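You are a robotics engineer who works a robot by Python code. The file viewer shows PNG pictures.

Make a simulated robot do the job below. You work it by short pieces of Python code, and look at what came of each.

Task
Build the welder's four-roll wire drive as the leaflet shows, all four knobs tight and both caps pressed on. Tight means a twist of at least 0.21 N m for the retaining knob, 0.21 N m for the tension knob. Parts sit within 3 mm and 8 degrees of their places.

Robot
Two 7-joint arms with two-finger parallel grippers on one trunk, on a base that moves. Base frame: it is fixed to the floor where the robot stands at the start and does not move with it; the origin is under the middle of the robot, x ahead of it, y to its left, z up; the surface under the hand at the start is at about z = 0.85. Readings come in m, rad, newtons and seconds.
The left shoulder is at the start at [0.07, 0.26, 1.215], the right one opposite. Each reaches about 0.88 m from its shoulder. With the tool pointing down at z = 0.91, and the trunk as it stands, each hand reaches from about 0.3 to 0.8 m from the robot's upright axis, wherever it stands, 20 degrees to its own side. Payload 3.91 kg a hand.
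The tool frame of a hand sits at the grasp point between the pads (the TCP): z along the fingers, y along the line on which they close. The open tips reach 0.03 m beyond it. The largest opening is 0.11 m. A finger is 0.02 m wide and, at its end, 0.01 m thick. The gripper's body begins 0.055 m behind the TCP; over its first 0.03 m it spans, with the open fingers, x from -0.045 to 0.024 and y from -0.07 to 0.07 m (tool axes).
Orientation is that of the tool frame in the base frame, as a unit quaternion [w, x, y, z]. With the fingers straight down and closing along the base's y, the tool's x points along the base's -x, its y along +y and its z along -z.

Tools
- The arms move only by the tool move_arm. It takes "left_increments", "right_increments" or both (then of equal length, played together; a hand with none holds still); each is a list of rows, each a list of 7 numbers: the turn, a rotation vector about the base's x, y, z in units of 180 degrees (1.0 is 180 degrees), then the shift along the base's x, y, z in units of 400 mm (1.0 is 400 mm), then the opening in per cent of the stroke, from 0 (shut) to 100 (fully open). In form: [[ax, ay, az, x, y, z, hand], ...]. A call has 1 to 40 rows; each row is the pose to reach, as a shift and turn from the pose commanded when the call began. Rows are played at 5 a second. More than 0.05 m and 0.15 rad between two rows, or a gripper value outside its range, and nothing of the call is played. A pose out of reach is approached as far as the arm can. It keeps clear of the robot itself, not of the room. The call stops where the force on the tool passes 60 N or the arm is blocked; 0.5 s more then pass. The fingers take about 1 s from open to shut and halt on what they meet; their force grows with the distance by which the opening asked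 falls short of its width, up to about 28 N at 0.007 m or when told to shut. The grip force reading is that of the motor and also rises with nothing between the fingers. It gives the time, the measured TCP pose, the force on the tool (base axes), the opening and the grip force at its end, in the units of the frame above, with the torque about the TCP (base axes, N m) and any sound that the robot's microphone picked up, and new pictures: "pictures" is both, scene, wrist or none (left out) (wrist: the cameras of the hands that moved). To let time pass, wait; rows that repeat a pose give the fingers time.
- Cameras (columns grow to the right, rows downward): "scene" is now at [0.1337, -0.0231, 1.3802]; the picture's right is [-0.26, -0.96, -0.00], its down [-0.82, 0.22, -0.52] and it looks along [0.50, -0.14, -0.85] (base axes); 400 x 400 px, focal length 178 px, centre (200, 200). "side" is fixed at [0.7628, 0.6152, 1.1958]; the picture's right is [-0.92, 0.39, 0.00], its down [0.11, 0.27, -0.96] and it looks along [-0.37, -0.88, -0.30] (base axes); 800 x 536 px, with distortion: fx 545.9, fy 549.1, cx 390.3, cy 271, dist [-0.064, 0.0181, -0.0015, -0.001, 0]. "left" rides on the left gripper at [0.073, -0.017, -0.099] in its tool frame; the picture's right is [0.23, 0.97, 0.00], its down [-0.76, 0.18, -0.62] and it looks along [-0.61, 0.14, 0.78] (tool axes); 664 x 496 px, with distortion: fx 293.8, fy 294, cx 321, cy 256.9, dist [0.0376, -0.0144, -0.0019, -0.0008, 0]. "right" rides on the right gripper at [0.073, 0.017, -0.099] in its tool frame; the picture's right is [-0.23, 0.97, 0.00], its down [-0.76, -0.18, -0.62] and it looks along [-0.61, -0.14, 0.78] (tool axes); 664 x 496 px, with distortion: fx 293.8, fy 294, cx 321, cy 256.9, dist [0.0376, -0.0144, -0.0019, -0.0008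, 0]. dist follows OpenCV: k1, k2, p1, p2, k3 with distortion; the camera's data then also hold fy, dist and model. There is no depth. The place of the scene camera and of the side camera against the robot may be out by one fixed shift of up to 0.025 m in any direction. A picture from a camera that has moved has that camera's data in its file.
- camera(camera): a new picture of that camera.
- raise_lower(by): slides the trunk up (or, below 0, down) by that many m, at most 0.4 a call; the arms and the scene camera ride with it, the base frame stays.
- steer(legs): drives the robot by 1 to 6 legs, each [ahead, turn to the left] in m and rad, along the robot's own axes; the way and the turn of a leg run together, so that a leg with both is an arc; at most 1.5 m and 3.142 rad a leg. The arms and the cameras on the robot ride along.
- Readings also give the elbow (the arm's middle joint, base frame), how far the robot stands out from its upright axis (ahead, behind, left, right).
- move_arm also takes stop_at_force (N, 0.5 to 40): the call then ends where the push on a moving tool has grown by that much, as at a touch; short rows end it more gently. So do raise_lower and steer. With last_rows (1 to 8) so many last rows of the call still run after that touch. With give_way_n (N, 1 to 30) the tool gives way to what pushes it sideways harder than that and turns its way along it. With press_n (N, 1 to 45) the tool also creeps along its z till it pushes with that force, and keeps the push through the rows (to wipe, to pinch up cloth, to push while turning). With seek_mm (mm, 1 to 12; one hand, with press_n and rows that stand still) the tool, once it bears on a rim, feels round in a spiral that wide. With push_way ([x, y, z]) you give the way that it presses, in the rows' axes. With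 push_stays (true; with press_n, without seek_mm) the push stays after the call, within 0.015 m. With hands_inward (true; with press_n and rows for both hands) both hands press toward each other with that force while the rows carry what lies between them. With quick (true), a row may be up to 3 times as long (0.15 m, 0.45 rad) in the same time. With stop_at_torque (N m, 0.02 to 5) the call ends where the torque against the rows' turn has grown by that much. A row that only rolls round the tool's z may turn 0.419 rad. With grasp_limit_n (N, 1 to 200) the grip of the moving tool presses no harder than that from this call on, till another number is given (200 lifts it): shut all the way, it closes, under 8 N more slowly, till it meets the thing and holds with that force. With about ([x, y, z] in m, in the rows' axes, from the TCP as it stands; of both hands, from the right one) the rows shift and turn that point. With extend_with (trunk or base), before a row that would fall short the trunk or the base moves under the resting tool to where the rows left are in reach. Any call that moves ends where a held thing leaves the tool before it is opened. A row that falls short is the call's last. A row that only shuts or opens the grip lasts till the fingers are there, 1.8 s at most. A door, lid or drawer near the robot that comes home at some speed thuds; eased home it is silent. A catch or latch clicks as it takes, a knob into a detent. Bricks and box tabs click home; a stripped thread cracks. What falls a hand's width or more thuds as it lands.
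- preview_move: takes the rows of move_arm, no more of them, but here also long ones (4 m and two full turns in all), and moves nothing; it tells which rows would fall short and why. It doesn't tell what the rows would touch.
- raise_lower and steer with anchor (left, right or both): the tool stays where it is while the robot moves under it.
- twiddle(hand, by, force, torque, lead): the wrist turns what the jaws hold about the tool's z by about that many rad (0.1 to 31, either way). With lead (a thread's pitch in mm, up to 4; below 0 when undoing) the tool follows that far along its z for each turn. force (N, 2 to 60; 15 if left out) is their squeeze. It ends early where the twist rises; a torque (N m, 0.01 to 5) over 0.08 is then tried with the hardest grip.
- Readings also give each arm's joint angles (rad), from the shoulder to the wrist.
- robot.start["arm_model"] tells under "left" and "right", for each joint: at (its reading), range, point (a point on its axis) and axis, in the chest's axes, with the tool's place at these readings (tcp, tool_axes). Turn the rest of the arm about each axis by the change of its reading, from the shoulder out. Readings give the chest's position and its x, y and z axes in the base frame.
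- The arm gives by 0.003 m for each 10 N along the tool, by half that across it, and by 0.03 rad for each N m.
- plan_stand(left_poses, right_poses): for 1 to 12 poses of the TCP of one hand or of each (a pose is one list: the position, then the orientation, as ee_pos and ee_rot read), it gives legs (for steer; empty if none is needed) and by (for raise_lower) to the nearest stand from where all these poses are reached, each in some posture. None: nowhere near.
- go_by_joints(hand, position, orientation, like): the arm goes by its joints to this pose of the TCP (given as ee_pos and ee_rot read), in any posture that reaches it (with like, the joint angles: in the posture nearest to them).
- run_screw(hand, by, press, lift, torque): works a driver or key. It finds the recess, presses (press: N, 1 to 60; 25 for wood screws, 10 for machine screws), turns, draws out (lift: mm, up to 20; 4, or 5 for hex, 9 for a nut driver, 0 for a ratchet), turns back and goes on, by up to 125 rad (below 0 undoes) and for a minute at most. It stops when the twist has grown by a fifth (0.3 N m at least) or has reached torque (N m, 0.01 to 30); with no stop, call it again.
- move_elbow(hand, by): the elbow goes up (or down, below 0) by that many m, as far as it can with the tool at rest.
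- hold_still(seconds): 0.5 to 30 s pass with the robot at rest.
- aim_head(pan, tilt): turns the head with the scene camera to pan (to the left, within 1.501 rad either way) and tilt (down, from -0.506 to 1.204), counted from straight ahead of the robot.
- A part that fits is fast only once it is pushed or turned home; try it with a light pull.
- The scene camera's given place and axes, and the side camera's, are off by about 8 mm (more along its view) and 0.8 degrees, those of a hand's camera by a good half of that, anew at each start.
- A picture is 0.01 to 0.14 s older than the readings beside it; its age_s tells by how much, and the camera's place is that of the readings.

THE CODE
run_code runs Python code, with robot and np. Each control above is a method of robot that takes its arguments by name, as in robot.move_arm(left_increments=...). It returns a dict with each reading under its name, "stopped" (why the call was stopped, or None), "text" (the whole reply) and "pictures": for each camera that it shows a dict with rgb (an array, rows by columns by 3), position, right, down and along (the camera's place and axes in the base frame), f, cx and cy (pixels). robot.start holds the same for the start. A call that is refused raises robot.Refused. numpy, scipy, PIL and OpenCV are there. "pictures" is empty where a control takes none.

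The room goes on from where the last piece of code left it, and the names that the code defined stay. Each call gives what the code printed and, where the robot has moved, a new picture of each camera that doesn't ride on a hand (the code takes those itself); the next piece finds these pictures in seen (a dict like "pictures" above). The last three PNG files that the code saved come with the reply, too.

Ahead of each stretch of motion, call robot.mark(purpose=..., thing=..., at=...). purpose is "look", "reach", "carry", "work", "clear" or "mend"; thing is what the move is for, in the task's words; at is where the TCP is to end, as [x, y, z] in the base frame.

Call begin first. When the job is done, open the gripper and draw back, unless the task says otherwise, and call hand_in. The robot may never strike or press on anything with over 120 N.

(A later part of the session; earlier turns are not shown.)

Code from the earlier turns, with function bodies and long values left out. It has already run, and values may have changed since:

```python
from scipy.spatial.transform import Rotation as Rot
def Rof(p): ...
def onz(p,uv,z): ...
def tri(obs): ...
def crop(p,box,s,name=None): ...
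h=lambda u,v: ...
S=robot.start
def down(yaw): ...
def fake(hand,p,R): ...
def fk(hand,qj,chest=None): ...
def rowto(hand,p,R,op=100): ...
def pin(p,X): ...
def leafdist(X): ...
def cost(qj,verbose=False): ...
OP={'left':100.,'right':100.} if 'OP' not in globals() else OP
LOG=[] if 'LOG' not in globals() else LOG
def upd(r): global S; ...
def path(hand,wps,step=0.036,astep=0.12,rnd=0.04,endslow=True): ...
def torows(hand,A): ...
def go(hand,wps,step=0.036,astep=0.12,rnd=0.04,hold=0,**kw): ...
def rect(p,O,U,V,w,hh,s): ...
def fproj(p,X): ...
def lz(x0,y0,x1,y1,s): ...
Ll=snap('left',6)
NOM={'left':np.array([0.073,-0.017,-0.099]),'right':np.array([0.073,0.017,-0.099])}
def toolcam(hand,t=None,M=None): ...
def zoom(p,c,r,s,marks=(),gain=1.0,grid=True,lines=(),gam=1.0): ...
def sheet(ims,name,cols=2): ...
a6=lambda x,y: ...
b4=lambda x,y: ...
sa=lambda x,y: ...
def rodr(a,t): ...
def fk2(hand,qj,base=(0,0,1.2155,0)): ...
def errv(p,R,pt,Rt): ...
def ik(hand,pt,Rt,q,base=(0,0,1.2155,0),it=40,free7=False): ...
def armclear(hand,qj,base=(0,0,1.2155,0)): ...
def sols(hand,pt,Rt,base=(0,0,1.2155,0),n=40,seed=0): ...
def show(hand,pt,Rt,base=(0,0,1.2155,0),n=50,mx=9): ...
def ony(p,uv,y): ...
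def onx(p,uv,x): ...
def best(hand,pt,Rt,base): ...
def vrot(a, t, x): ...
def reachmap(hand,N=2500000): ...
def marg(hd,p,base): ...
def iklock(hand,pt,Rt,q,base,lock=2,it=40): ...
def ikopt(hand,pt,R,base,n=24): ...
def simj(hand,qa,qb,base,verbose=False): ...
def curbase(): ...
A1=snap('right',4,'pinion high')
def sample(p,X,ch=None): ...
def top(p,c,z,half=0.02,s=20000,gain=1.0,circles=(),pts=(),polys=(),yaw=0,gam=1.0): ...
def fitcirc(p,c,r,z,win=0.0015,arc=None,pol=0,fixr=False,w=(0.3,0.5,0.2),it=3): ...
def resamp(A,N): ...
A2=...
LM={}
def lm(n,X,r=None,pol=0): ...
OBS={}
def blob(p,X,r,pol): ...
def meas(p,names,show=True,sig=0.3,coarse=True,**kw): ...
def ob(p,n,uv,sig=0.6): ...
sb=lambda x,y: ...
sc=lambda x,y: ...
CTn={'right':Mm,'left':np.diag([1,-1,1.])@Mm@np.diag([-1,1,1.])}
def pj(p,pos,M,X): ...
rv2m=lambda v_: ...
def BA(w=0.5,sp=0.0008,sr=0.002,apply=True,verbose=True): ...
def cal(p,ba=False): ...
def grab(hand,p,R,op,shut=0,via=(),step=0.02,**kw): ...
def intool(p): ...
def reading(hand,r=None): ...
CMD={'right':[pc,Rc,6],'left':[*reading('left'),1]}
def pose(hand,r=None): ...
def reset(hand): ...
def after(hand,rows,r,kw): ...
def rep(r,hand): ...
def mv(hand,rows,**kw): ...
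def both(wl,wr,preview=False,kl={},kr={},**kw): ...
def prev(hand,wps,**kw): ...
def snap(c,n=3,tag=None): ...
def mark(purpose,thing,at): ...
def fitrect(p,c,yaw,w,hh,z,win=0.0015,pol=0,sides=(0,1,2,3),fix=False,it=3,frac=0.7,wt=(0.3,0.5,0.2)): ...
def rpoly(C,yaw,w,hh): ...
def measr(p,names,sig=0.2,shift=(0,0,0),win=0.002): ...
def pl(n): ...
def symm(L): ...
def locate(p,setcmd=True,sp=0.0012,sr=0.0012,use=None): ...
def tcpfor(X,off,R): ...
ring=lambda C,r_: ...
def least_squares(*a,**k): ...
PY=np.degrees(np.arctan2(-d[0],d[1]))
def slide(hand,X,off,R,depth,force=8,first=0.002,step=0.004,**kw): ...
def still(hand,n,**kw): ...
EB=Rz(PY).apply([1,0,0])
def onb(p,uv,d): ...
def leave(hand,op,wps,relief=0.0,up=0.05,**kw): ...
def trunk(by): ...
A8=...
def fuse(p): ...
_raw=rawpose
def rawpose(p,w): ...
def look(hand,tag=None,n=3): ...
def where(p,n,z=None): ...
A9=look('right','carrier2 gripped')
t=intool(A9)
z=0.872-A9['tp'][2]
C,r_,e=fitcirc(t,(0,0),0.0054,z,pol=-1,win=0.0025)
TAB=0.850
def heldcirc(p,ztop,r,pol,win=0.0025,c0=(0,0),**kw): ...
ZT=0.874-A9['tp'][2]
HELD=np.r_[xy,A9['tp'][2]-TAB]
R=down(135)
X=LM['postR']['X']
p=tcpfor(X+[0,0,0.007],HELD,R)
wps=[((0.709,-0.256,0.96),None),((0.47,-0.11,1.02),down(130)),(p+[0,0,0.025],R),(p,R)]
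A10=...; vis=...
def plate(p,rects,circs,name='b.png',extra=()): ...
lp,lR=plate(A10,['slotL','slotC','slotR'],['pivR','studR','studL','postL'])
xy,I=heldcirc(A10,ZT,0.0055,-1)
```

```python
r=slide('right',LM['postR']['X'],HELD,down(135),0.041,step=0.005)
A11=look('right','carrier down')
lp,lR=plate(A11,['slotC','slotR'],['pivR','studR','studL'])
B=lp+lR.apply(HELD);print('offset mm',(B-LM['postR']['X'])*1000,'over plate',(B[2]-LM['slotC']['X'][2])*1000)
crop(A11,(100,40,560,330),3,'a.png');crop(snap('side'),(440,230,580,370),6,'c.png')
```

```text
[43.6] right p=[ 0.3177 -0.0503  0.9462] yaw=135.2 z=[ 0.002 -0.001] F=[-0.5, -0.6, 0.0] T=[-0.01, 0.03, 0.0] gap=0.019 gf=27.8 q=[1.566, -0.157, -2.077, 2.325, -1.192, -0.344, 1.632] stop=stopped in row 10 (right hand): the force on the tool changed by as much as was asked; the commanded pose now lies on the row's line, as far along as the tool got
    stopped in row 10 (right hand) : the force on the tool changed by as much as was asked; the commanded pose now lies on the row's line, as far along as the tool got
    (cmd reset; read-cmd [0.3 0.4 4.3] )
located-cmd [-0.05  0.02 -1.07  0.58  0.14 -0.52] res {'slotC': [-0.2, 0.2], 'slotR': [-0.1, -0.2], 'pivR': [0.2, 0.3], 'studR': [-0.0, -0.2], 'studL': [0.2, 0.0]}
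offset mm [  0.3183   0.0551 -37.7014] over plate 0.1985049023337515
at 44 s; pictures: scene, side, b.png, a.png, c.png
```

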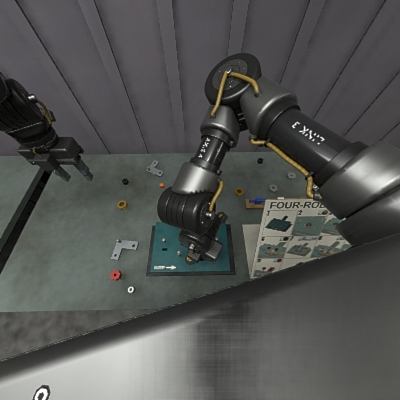

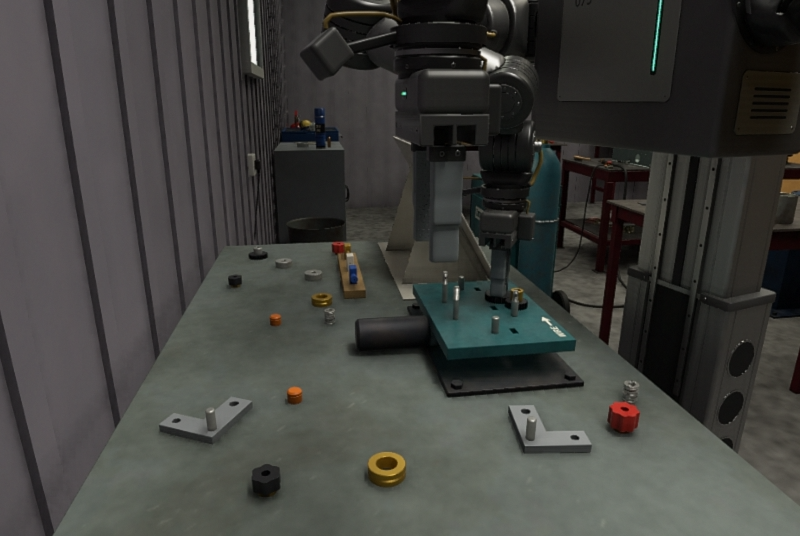

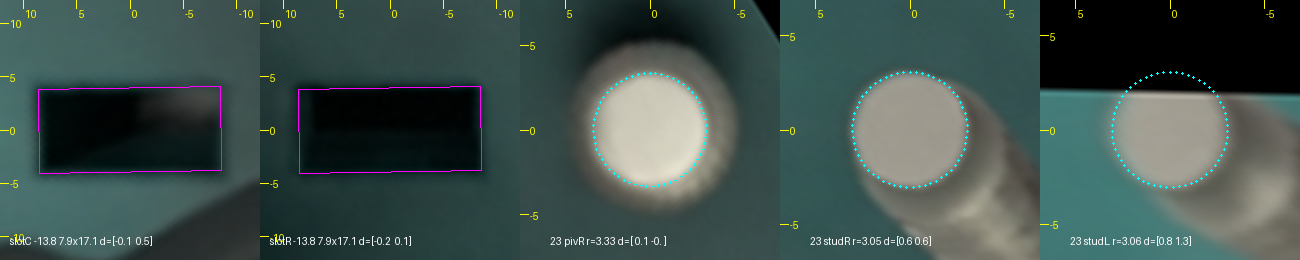

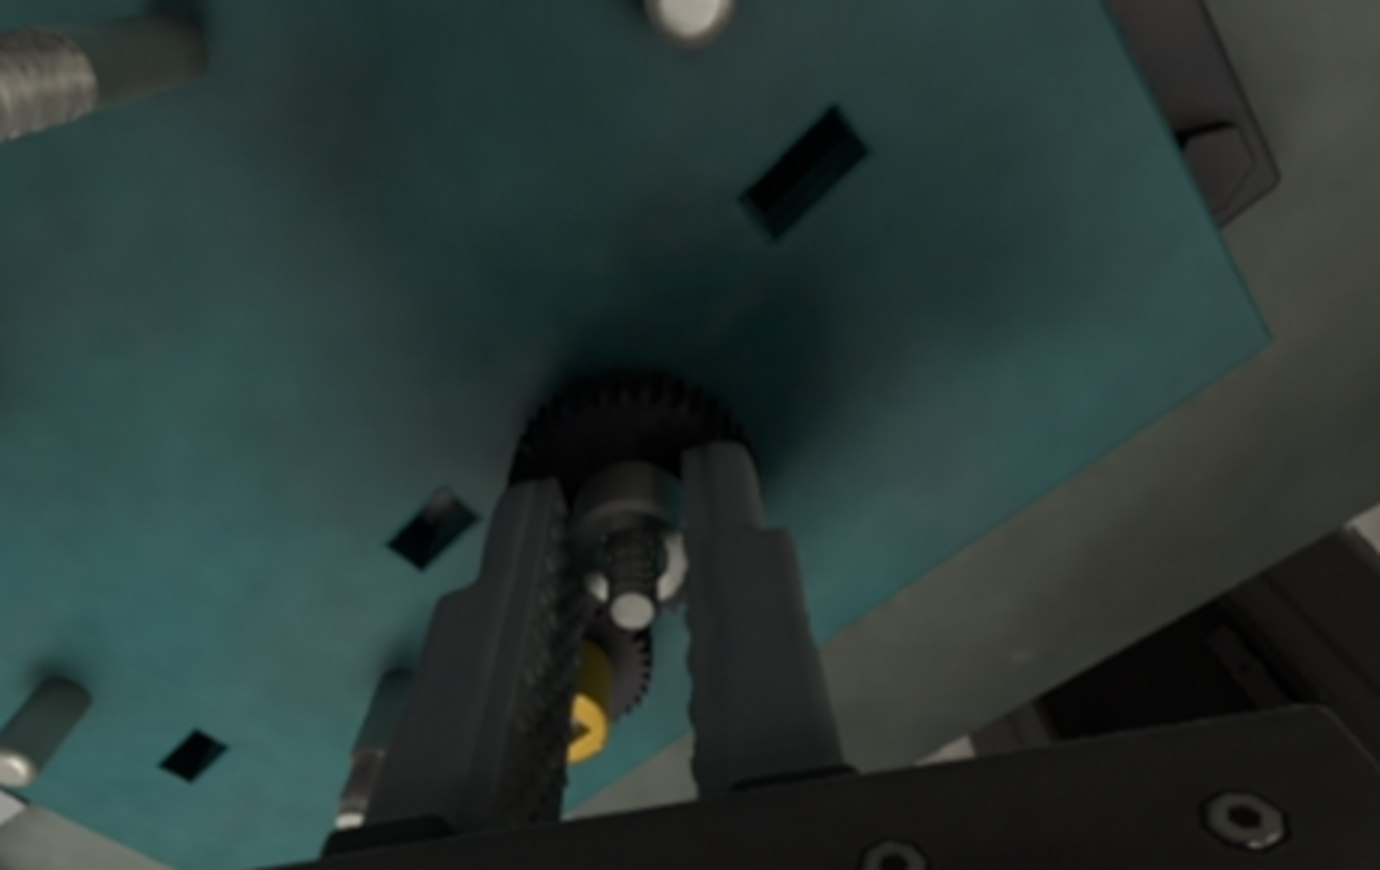

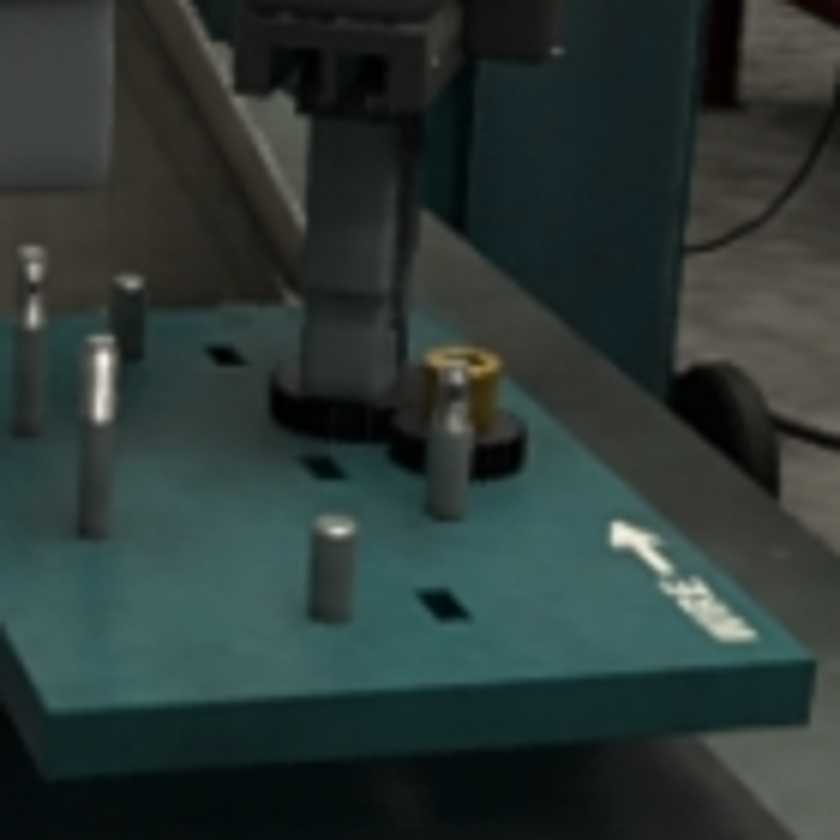

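```python
OBS.pop((A11['i'],'studL'),None)
TL=np.array([0.357,-0.232,1.115]);BL=np.array([0.21,-0.195,0.853]);v=BL-TL;W=0.42
def handpts(hand,p,R):
    sy=1 if hand=='right' else -1
    L=[(x,y,z) for x in(-0.048,0.026) for y in(-0.075,0,0.075) for z in(-0.055,-0.1)]+[(x,sy*y,z) for x in(0.07,0.102) for y in(0,0.04) for z in(-0.095,-0.14)]+[(0.052*np.cos(a),0.052*np.sin(a),z) for a in np.arange(0,6.28,0.785) for z in(-0.15,-0.2,-0.24)]+[(0,y,0.03) for y in(-0.04,0.04)]
    return p+R.apply(np.array(L))
def check(hand,wps,up=0,**kw):
    p0,R0=pose(hand);A=path(hand,([(p0+[0,0,up],R0)] if up else [])+list(wps),**kw);cl=[];wl=[];q_=np.array(S[hand+'_joint angles']);ac=[]
    for a in A:
        R=Rot.from_rotvec(a[3:6])*R0;X=handpts(hand,a[:3],R);cl.append(leafdist(X).min());wl.append((X@EB).max())
        q_,ok=ik(hand,a[:3],R.as_matrix(),q_,curbase());ac.append(armclear(hand,q_,curbase()))
    t=robot.preview_move(**{hand+'_increments':[[float(x) for x in r_] for r_ in torows(hand,A)]})['text']
    print(f'rows {len(A)} leaflet {min(cl):.3f} arm {min(ac):.3f} wall {0.845-max(wl):.3f} |',t)
    return 'short' not in t and min(cl)>0.015 and min(ac)>0.075 and max(wl)<0.835
X=LM['carrier1']['X']
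wps=[((0.49,-0.13,1.02),down(130),36),((0.57,-0.45,1.0),down(125)),((X[0],X[1],0.955),down(122),38)]
kw=dict(up=0.07,rnd=[0.025,0.08,0.08])
if check('right',wps,**kw):
    mark('reach','gear carrier',[X[0],X[1],0.8925]);leave('right',29,wps,**kw)
    A12=look('right','over carrier1');ims=meas(A12,['carrier1'],sig=0.2);X=where(A12,'carrier1',0.874);print(X,pose('right')[0])
    if np.linalg.norm(X[:2]-LM['carrier1']['X'][:2])<0.004:
        grab('right',(X[0],X[1],0.8935),down(122),34)
        A13=look('right','carrier1 gripped');ZT=0.874-A13['tp'][2];xy,I=heldcirc(A13,ZT,0.0055,-1);HELD=np.r_[xy,A13['tp'][2]-TAB];ims.append(I)
    sheet(ims,'b.png');crop(A12,(0,0,664,330),2,'a.png')
```

```text
rows 23 leaflet 0.067 arm 0.175 wall 0.040 | every row is in reach
[49.3] right p=[ 0.5905 -0.6334  0.955 ] yaw=121.8 z=[-0.003 -0.001] F=[-0.2, -0.4, -0.2] T=[0.03, 0.0, 0.06] gap=0.0375 gf=0.1 q=[1.602, 0.906, -2.224, 0.864, -1.08, 0.408, -0.499] stop=None
    read-cmd [ 0.7 -0.4  0. ] [-0.8  2.7 -2.7]
[ 0.5904 -0.6333  0.874 ] [ 0.5899 -0.6334  0.9552]
[51.8] right p=[ 0.5906 -0.633   0.8944] yaw=121.8 z=[-0.003  0.002] F=[0.1, 0.5, 0.7] T=[0.0, -0.03, 0.0] gap=0.0179 gf=28.8 q=[1.428, 0.838, -2.21, 0.721, -0.96, 0.463, -0.49] stop=None
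    right_mean force : [-0.3, 0.08, 0.04]
    read-cmd [0.2 0.3 0.9] [ 1.9  3.5 -2.7]
held [  0.46  -0.01 -20.27] r 5.55 e 0.04
at 52 s; pictures: scene, side, b.png, a.png
```

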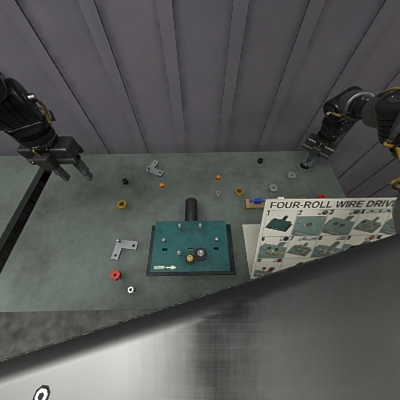

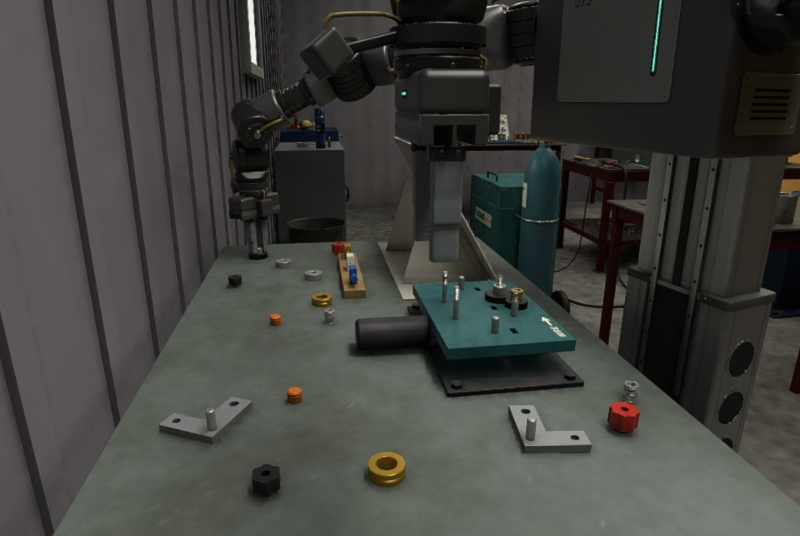

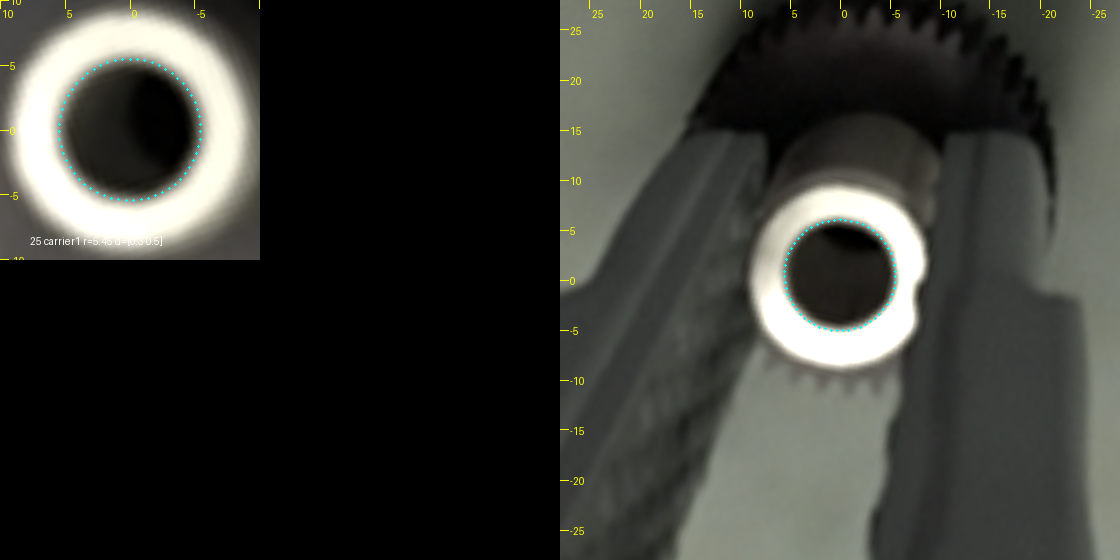

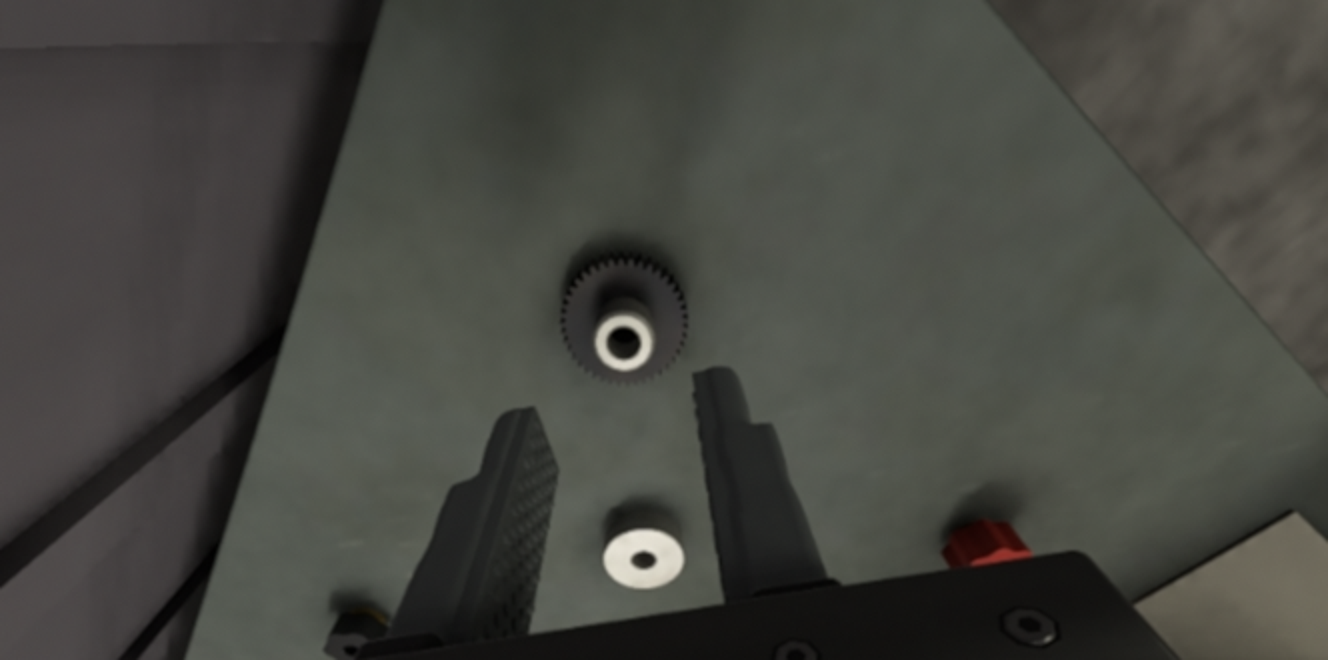

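```python
R=down(195);X=LM['postL']['X'];p=tcpfor(X+[0,0,0.007],HELD,R)
wps=[((0.59,-0.633,0.965),None),((0.55,-0.30,1.01),down(155)),((0.45,-0.07,1.022),down(182)),(p+[0,0,0.025],R),(p,R)];kw=dict(rnd=[0.04,0.1,0.07,0.025])
if check('right',wps,**kw):
    mark('carry','gear carrier',p-[0,0,0.045]);go('right',wps,**kw)
    A14=look('right','carrier at postL');crop(A14,(0,0,664,330),2,'a.png')
    print(vis(A14,['slotL','slotC','slotR','pivL','pivR','postR','studL','studR']))
    xy,I=heldcirc(A14,ZT,0.0055,-1);HELD[:2]=xy
    lp,lR=plate(A14,['slotL','slotC','slotR'],['pivL','pivR','postR'])
    print('offset mm',(lp+lR.apply(HELD)-X)*1000)
```

```text
rows 25 leaflet 0.071 arm 0.172 wall 0.039 | every row is in reach
[57.3] right p=[0.3354 0.0166 0.9924] yaw=-165.2 z=[-0.002 -0.   ] F=[-0.6, 0.5, -1.4] T=[0.0, -0.06, -0.01] gap=0.0179 gf=28.0 q=[1.67, -0.234, -1.887, 2.19, -1.236, -0.112, 0.562] stop=None
    read-cmd [ 1.5  1.1 -0.3] [-0.3  2.  -3.2]
[('slotL', [237.0, 111.0]), ('slotC', [372.0, 154.0]), ('slotR', [487.0, 189.0]), ('pivL', [229.0, 61.0]), ('pivR', [537.0, 165.0]), ('postR', [421.0, 223.0]), ('studL', [378.0, -12.0]), ('studR', [539.0, 56.0])]
held [  0.38  -0.47 -20.27] r 5.47 e 0.08
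located-cmd [ 0.3  -0.04 -0.06 -0.2  -0.35 -1.02] res {'slotL': [-0.1, -0.2], 'slotC': [0.0, 0.0], 'slotR': [0.3, -0.1], 'pivL': [-0.0, 0.1], 'pivR': [-0.6, 0.6], 'postR': [0.2, -0.1]}
offset mm [ 1.278  -0.2225  6.7268]
at 57 s; pictures: scene, side, a.png, b.png
```

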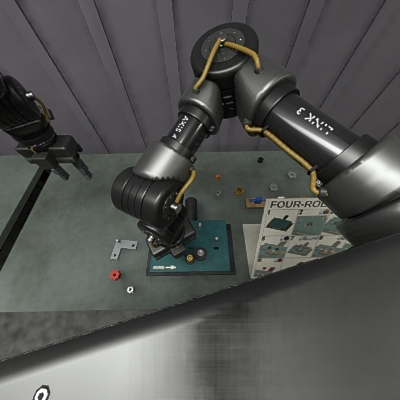

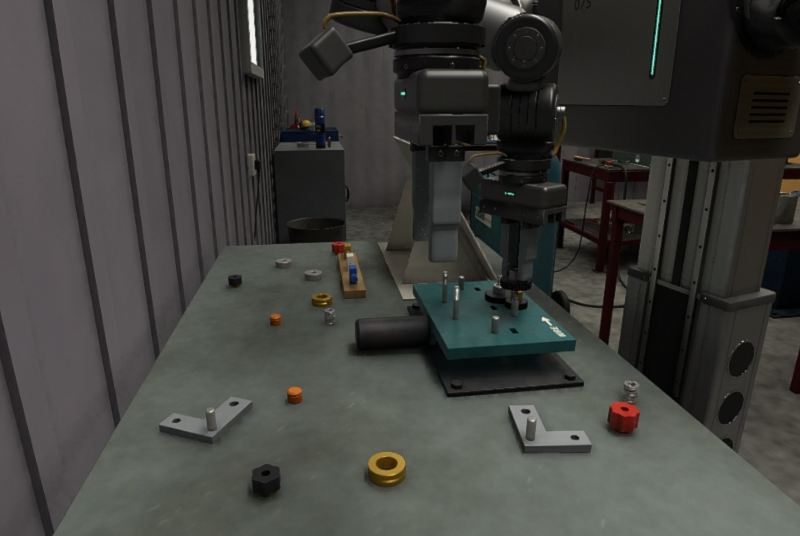

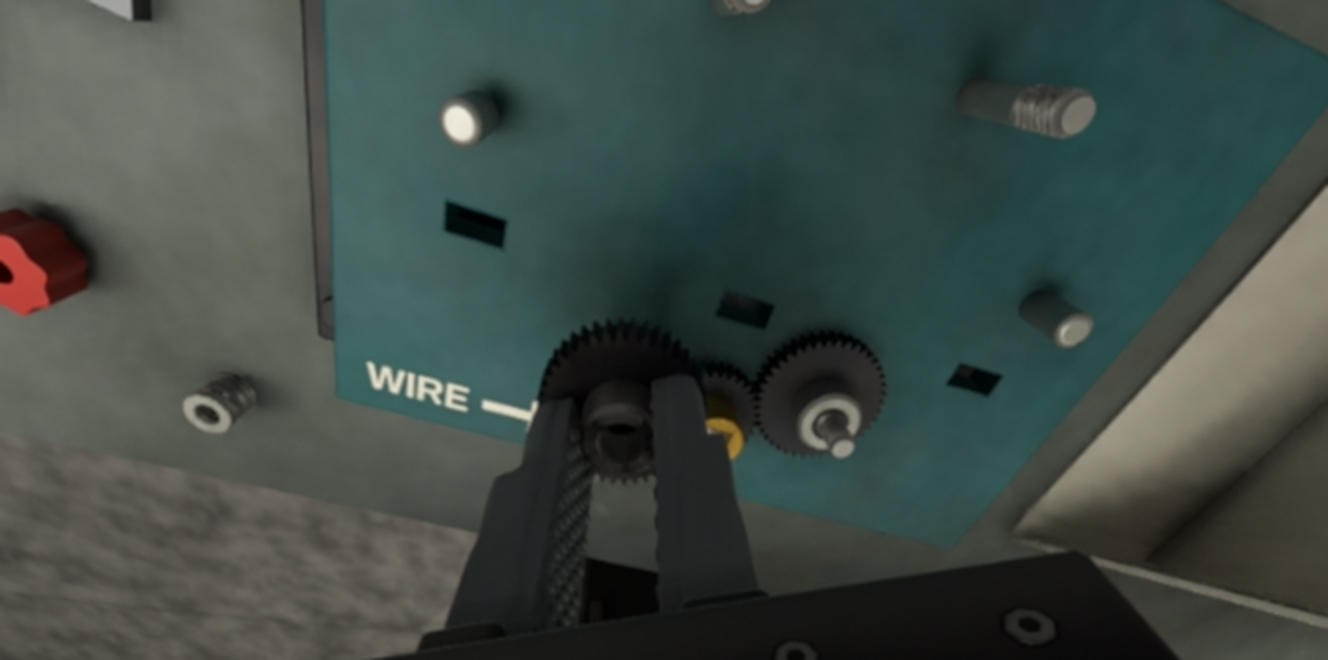

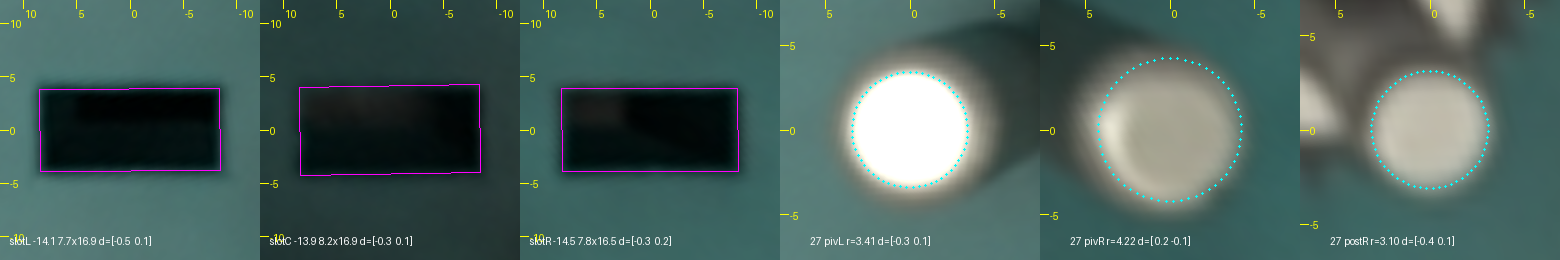

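```python
OBS.pop((A14['i'],'pivR'));meas(A14,['studR'],sig=0.25,coarse=False);HELD[:2]=[0.00045,0.00005];locate(A14)
r=slide('right',LM['postL']['X'],HELD,down(195),0.041,step=0.005)
A15=look('right','carrier down')
lp,lR=plate(A15,['slotL','slotC','slotR'],['pivL','postR'])
B=lp+lR.apply(HELD);print('offset mm',(B-LM['postL']['X'])*1000,'over plate',(B[2]-LM['slotC']['X'][2])*1000)
crop(A15,(100,40,560,330),3,'a.png')
# the guides on their holder, from pictures already taken
G0=np.array([0.44,-0.41,0.895])
sheet([zoom(A2,(95,290),100,5,gain=1.4),zoom(A1,(310,260),70,7,gain=1.5)],'c.png')
```

```text
located-cmd [ 0.37 -0.   -0.1  -0.76  0.35  0.06] res {'slotL': [-0.1, -0.3], 'slotC': [0.0, 0.1], 'slotR': [0.2, 0.1], 'pivL': [0.1, 0.1], 'postR': [0.1, 0.0], 'studR': [-0.2, -0.1]}
[59.0] right p=[0.3325 0.0167 0.9718] yaw=-164.6 z=[-0.004 -0.003] F=[1.2, -0.4, 1.2] T=[-0.03, -0.01, 0.02] gap=0.0179 gf=27.6 q=[1.621, -0.244, -1.93, 2.164, -1.232, -0.161, 0.536] stop=stopped in row 6 (right hand): the force on the tool changed by as much as was asked; the commanded pose now lies on the row's line, as far along as the tool got
    stopped in row 6 (right hand) : the force on the tool changed by as much as was asked; the commanded pose now lies on the row's line, as far along as the tool got
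    (cmd reset; read-cmd [-1.4  1.2 27.1] )
located-cmd [ 0.37 -0.42 -0.22 -0.54 -0.31 -0.14] res {'slotL': [-0.0, -0.2], 'slotC': [0.1, 0.0], 'slotR': [0.1, 0.0], 'pivL': [0.0, 0.2], 'postR': [-0.2, -0.0]}
offset mm [ -1.1329   0.6417 -13.8359] over plate 24.064568021974097
at 59 s; pictures: scene, side, b.png, a.png, c.png
```

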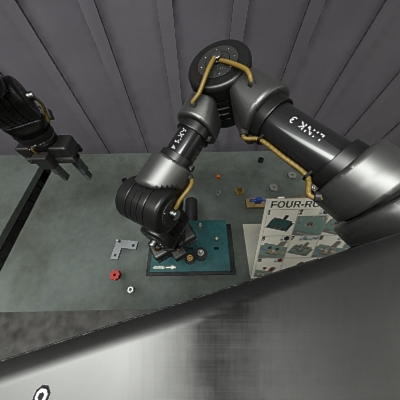

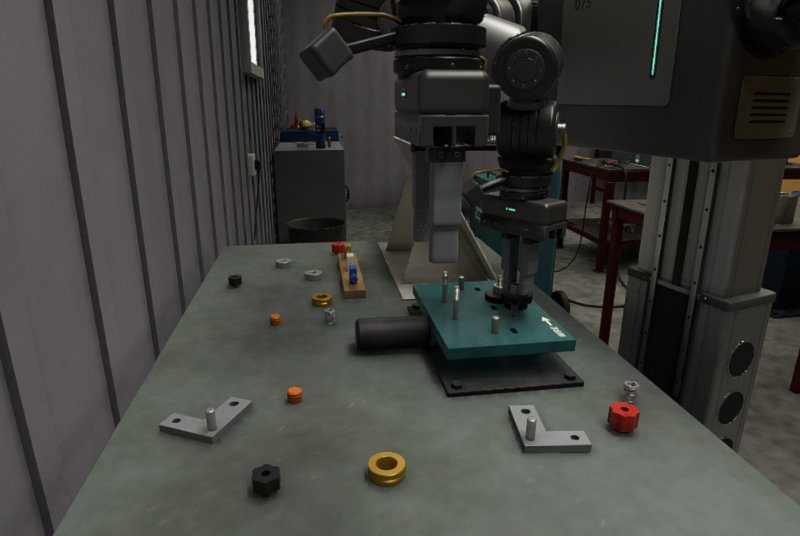

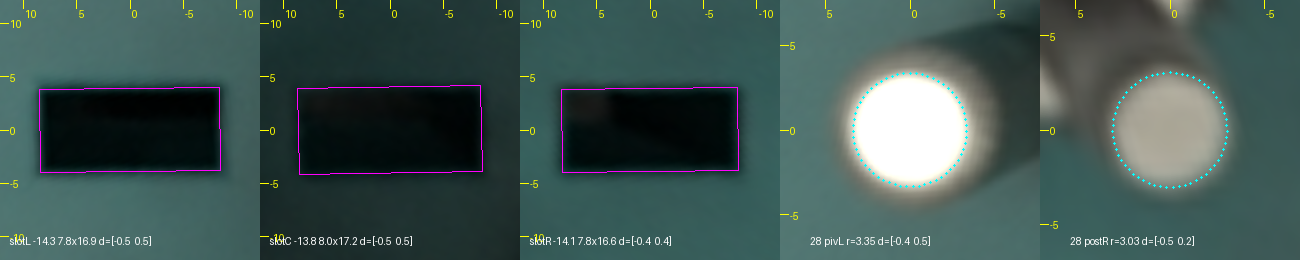

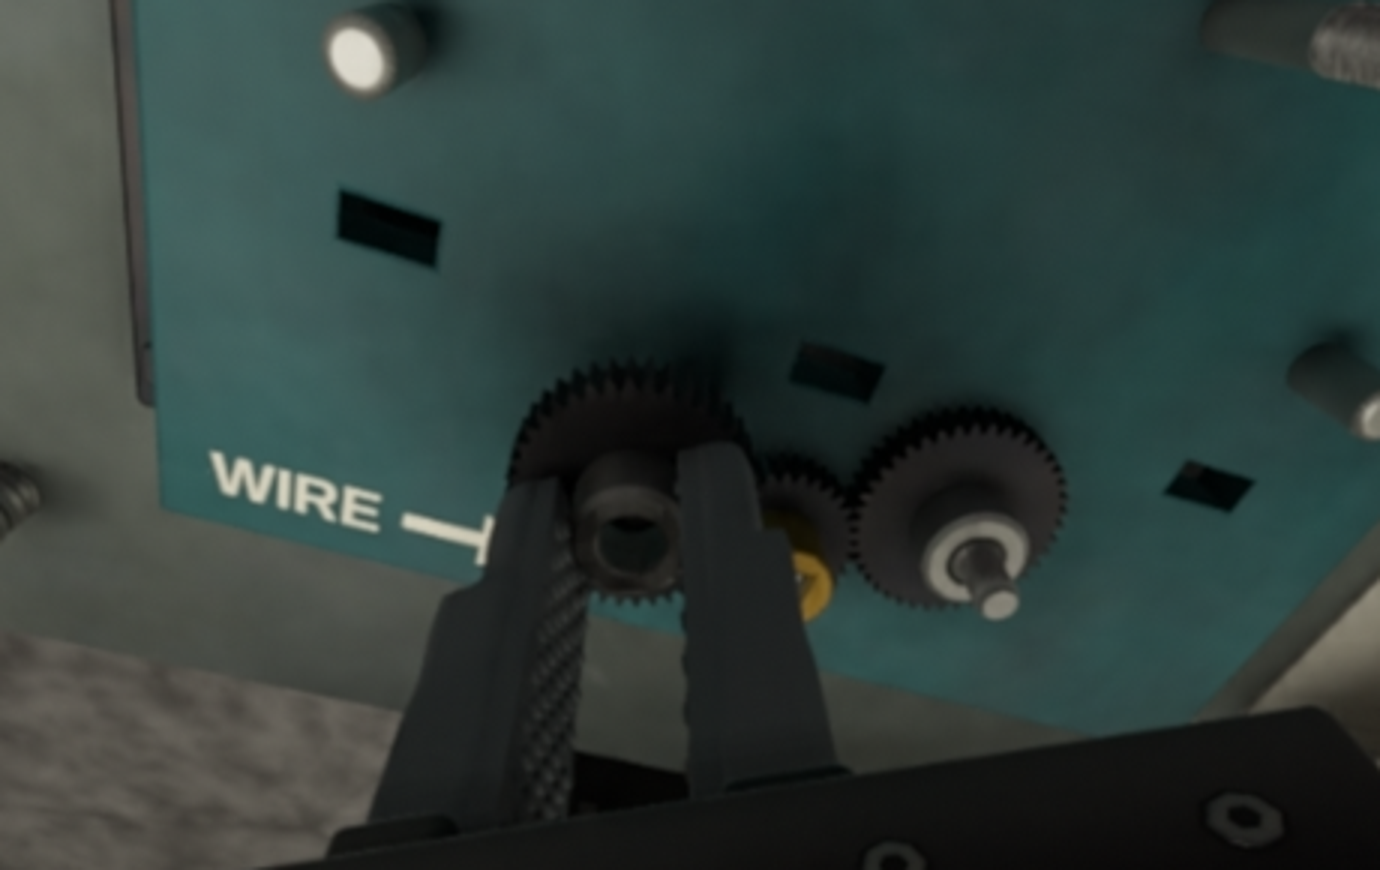

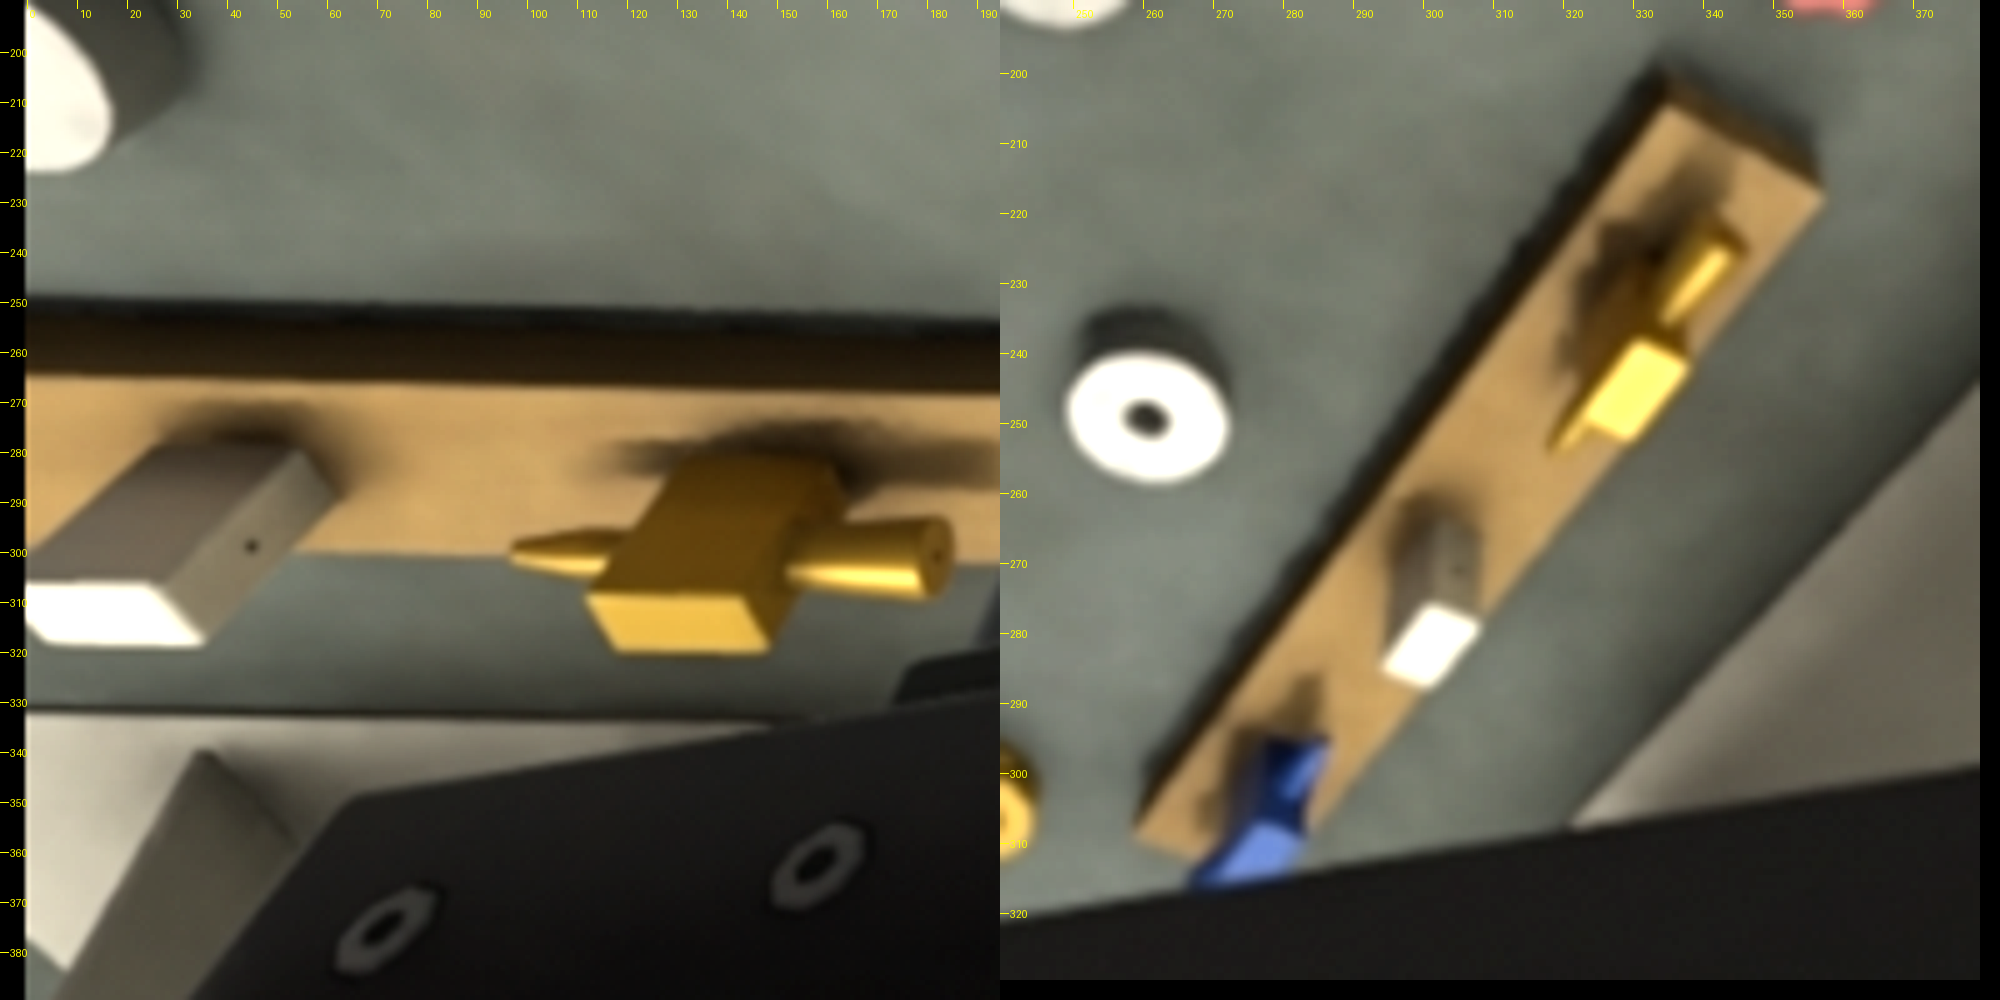

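```python
def nudge(hand,dxy,down_,force=8,lift=0.0003,step=0.005,R=None,**kw):
    p0,R0=pose(hand);rv=np.zeros(3) if R is None else (R*R0.inv()).as_rotvec();p1=p0+[dxy[0],dxy[1],lift];n=int(np.ceil(down_/step))
    A=[np.r_[p1,rv,OP[hand]]]*2+[np.r_[p1-[0,0,(down_+lift)*(k+1)/n],rv,OP[hand]] for k in range(n)]
    return mv(hand,torows(hand,A),stop_at_force=force,**kw)
r=nudge('right',(0.001,-0.0006),0.027)
A16=look('right','carrier down')
lp,lR=plate(A16,['slotL','slotC','slotR'],['pivL','postR'])
B=lp+lR.apply(HELD);print('offset mm',(B-LM['postL']['X'])*1000,'over plate',(B[2]-LM['slotC']['X'][2])*1000)
crop(A16,(100,40,560,330),3,'a.png')
zA=lambda x,y:(x/5-5.5,y/5+189.5); zB=lambda x,y:((x-1000)/7+239.5,y/7+189.5)
c1=cal(A1,True);c2=cal(A2,True);cr=cal(LOG[1],True)
for n,o in dict(brass=[(c2,zA(678,624)),(c1,zB(1636,390)),(cr,a6(627,232))],white=[(c1,zB(1430,645)),(cr,a6(982,243))],wcorner=[(c2,zA(205,646)),(c1,zB(1480,628))],bc1=[(c2,zA(585,594)),(c1,zB(1585,420))],bc2=[(c2,zA(742,597)),(c1,zB(1641,340))],bc3=[(c2,zA(770,652)),(c1,zB(1689,367))],blue=[(cr,a6(1333,257)),(cal(Ll,True),h(171,64))],holder=[(c1,zB(1824,200)),(cr,a6(447,101))],holder2=[(c1,zB(1668,104)),(cr,a6(457,270)),(c2,h(394,539))]).items(): print(n,tri(o))
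```

```text
[61.4] right p=[0.334  0.015  0.9474] yaw=-164.6 z=[-0.002 -0.   ] F=[0.3, 1.1, -0.2] T=[0.01, -0.01, 0.01] gap=0.0179 gf=28.3 q=[1.566, -0.243, -1.979, 2.122, -1.22, -0.211, 0.492] stop=stopped in row 8 (right hand): the force on the tool changed by as much as was asked; the commanded pose now lies on the row's line, as far along as the tool got
    stopped in row 8 (right hand) : the force on the tool changed by as much as was asked; the commanded pose now lies on the row's line, as far along as the tool got
    (cmd reset; read-cmd [ 0.1 -0.7  2.6] )
located-cmd [-0.07  0.59  0.19 -0.97 -0.14 -0.69] res {'slotL': [-0.1, -0.3], 'slotC': [-0.1, -0.1], 'slotR': [0.1, 0.1], 'pivL': [0.1, 0.2], 'postR': [-0.1, -0.0]}
offset mm [  0.1726  -0.0844 -37.67  ] over plate 0.2305547926538809
brass (array([ 0.4172, -0.4919,  0.8965]), [array([ 0.5, -0. ]), array([-0.2,  0.2]), array([-0., -0.])])
white (array([ 0.4388, -0.4098,  0.896 ]), [array([ 0.1, -0. ]), array([0.1, 0.1])])
wcorner (array([ 0.4295, -0.4187,  0.8966]), [array([-0.2, -0. ]), array([ 0.1, -0. ])])
bc1 (array([ 0.4243, -0.4797,  0.894 ]), [array([0.6, 0. ]), array([-0.2,  0.2])])
bc2 (array([ 0.4199, -0.5039,  0.8958]), [array([ 0.2, -0. ]), array([-0.1,  0.1])])
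bc3 (array([ 0.4085, -0.5016,  0.897 ]), [array([-0.3,  0. ]), array([ 0.1, -0.1])])
blue (array([ 0.4604, -0.3263,  0.8899]), [array([ 0.3, -2.1]), array([-0.4,  2.6])])
holder (array([ 0.387 , -0.53  ,  0.8663]), [array([ 0.1, -0. ]), array([0.1, 0.1])])
holder2 (array([ 0.4255, -0.5406,  0.8653]), [array([-0.1,  0.2]), array([-0., -0.]), array([ 0.3, -0.1])])
at 61 s; pictures: scene, side, b.png, a.png
```

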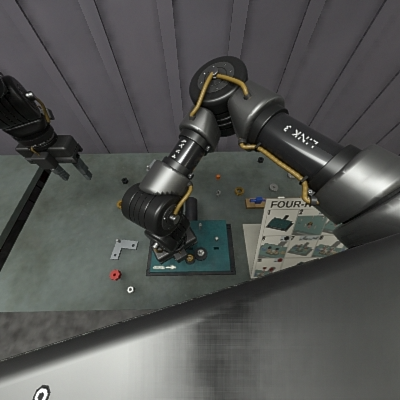

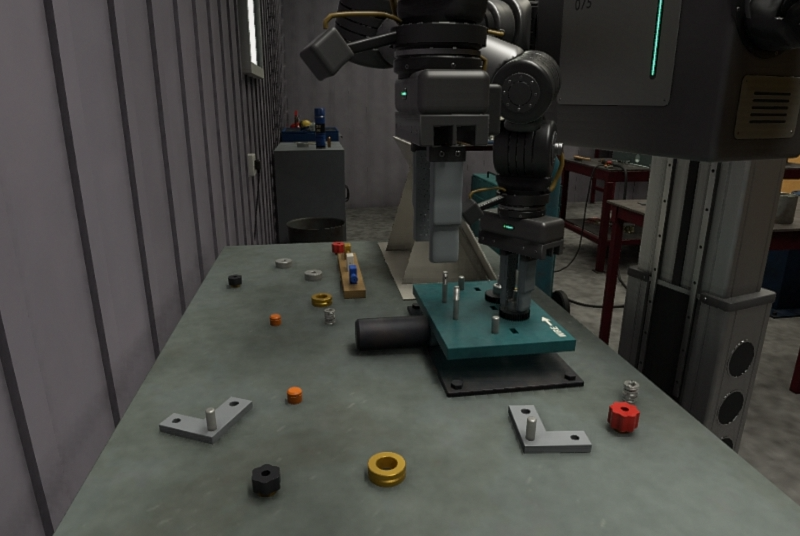

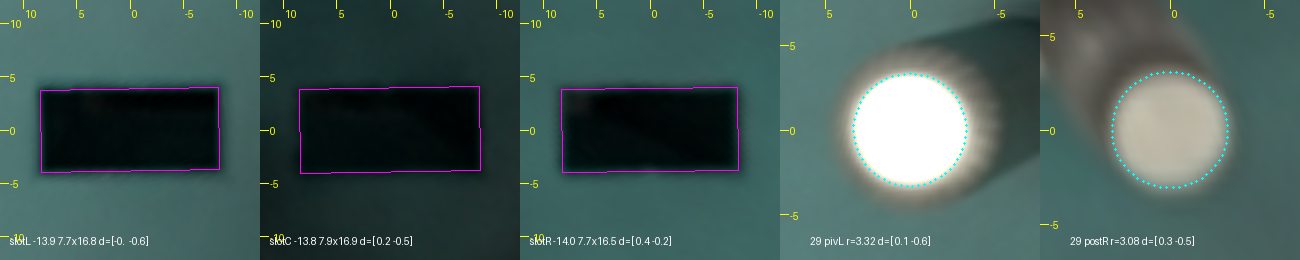

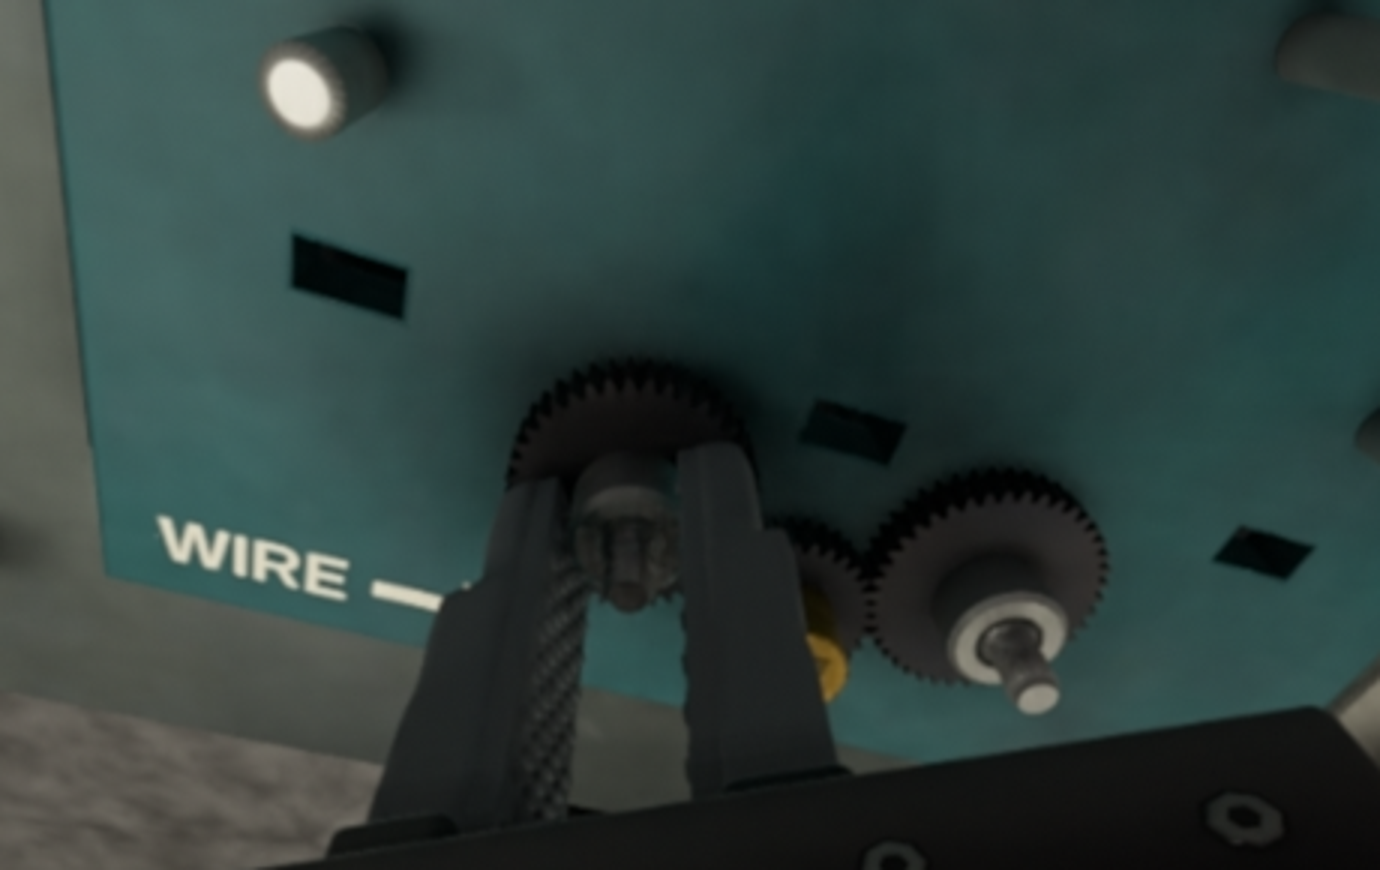

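```python
GY=255.3
for n,X in dict(brass=(0.4172,-0.4919,0.896),white=(0.4388,-0.4098,0.896),blue=(0.4604,-0.3277,0.896)).items():
    lm(n,X);LM[n].update(yaw=PY,wh=(0.014,0.023),pol=0)
X=LM['brass']['X']
wps=[((0.48,-0.11,1.02),down(222),30),((0.485,-0.36,0.995),down(248)),((X[0],X[1],0.96),down(GY),32)]
kw=dict(up=0.07,rnd=[0.025,0.08,0.08])
if check('right',wps,**kw):
    mark('reach','brass guide',[X[0],X[1],0.91]);leave('right',28,wps,**kw)
    A17=look('right','over brass');sheet(measr(A17,['brass','white']),'b.png');crop(A17,(0,0,664,330),2,'a.png')
    print(where(A17,'brass'),pose('right')[0],S['right_elbow'],armclear('right',S['right_joint angles'],curbase()))
```

```text
rows 20 leaflet 0.038 arm 0.131 wall 0.216 | every row is in reach
[66.8] right p=[ 0.4172 -0.4939  0.9616] yaw=-104.8 z=[-0.004 -0.001] F=[-0.5, 0.4, 0.4] T=[0.04, 0.01, 0.02] gap=0.0468 gf=0.1 q=[1.728, 1.326, -2.14, 2.033, -1.178, -0.143, -2.215] stop=None
    read-cmd [ 0.  -2.   1.6] [-0.9  4.4 -1.6]
[ 0.4168 -0.4917  0.896 ] [ 0.4172 -0.4929  0.9613] [0.2407, -0.6191, 1.3239] 0.13255997911389664
at 67 s; pictures: scene, side, b.png, a.png
```

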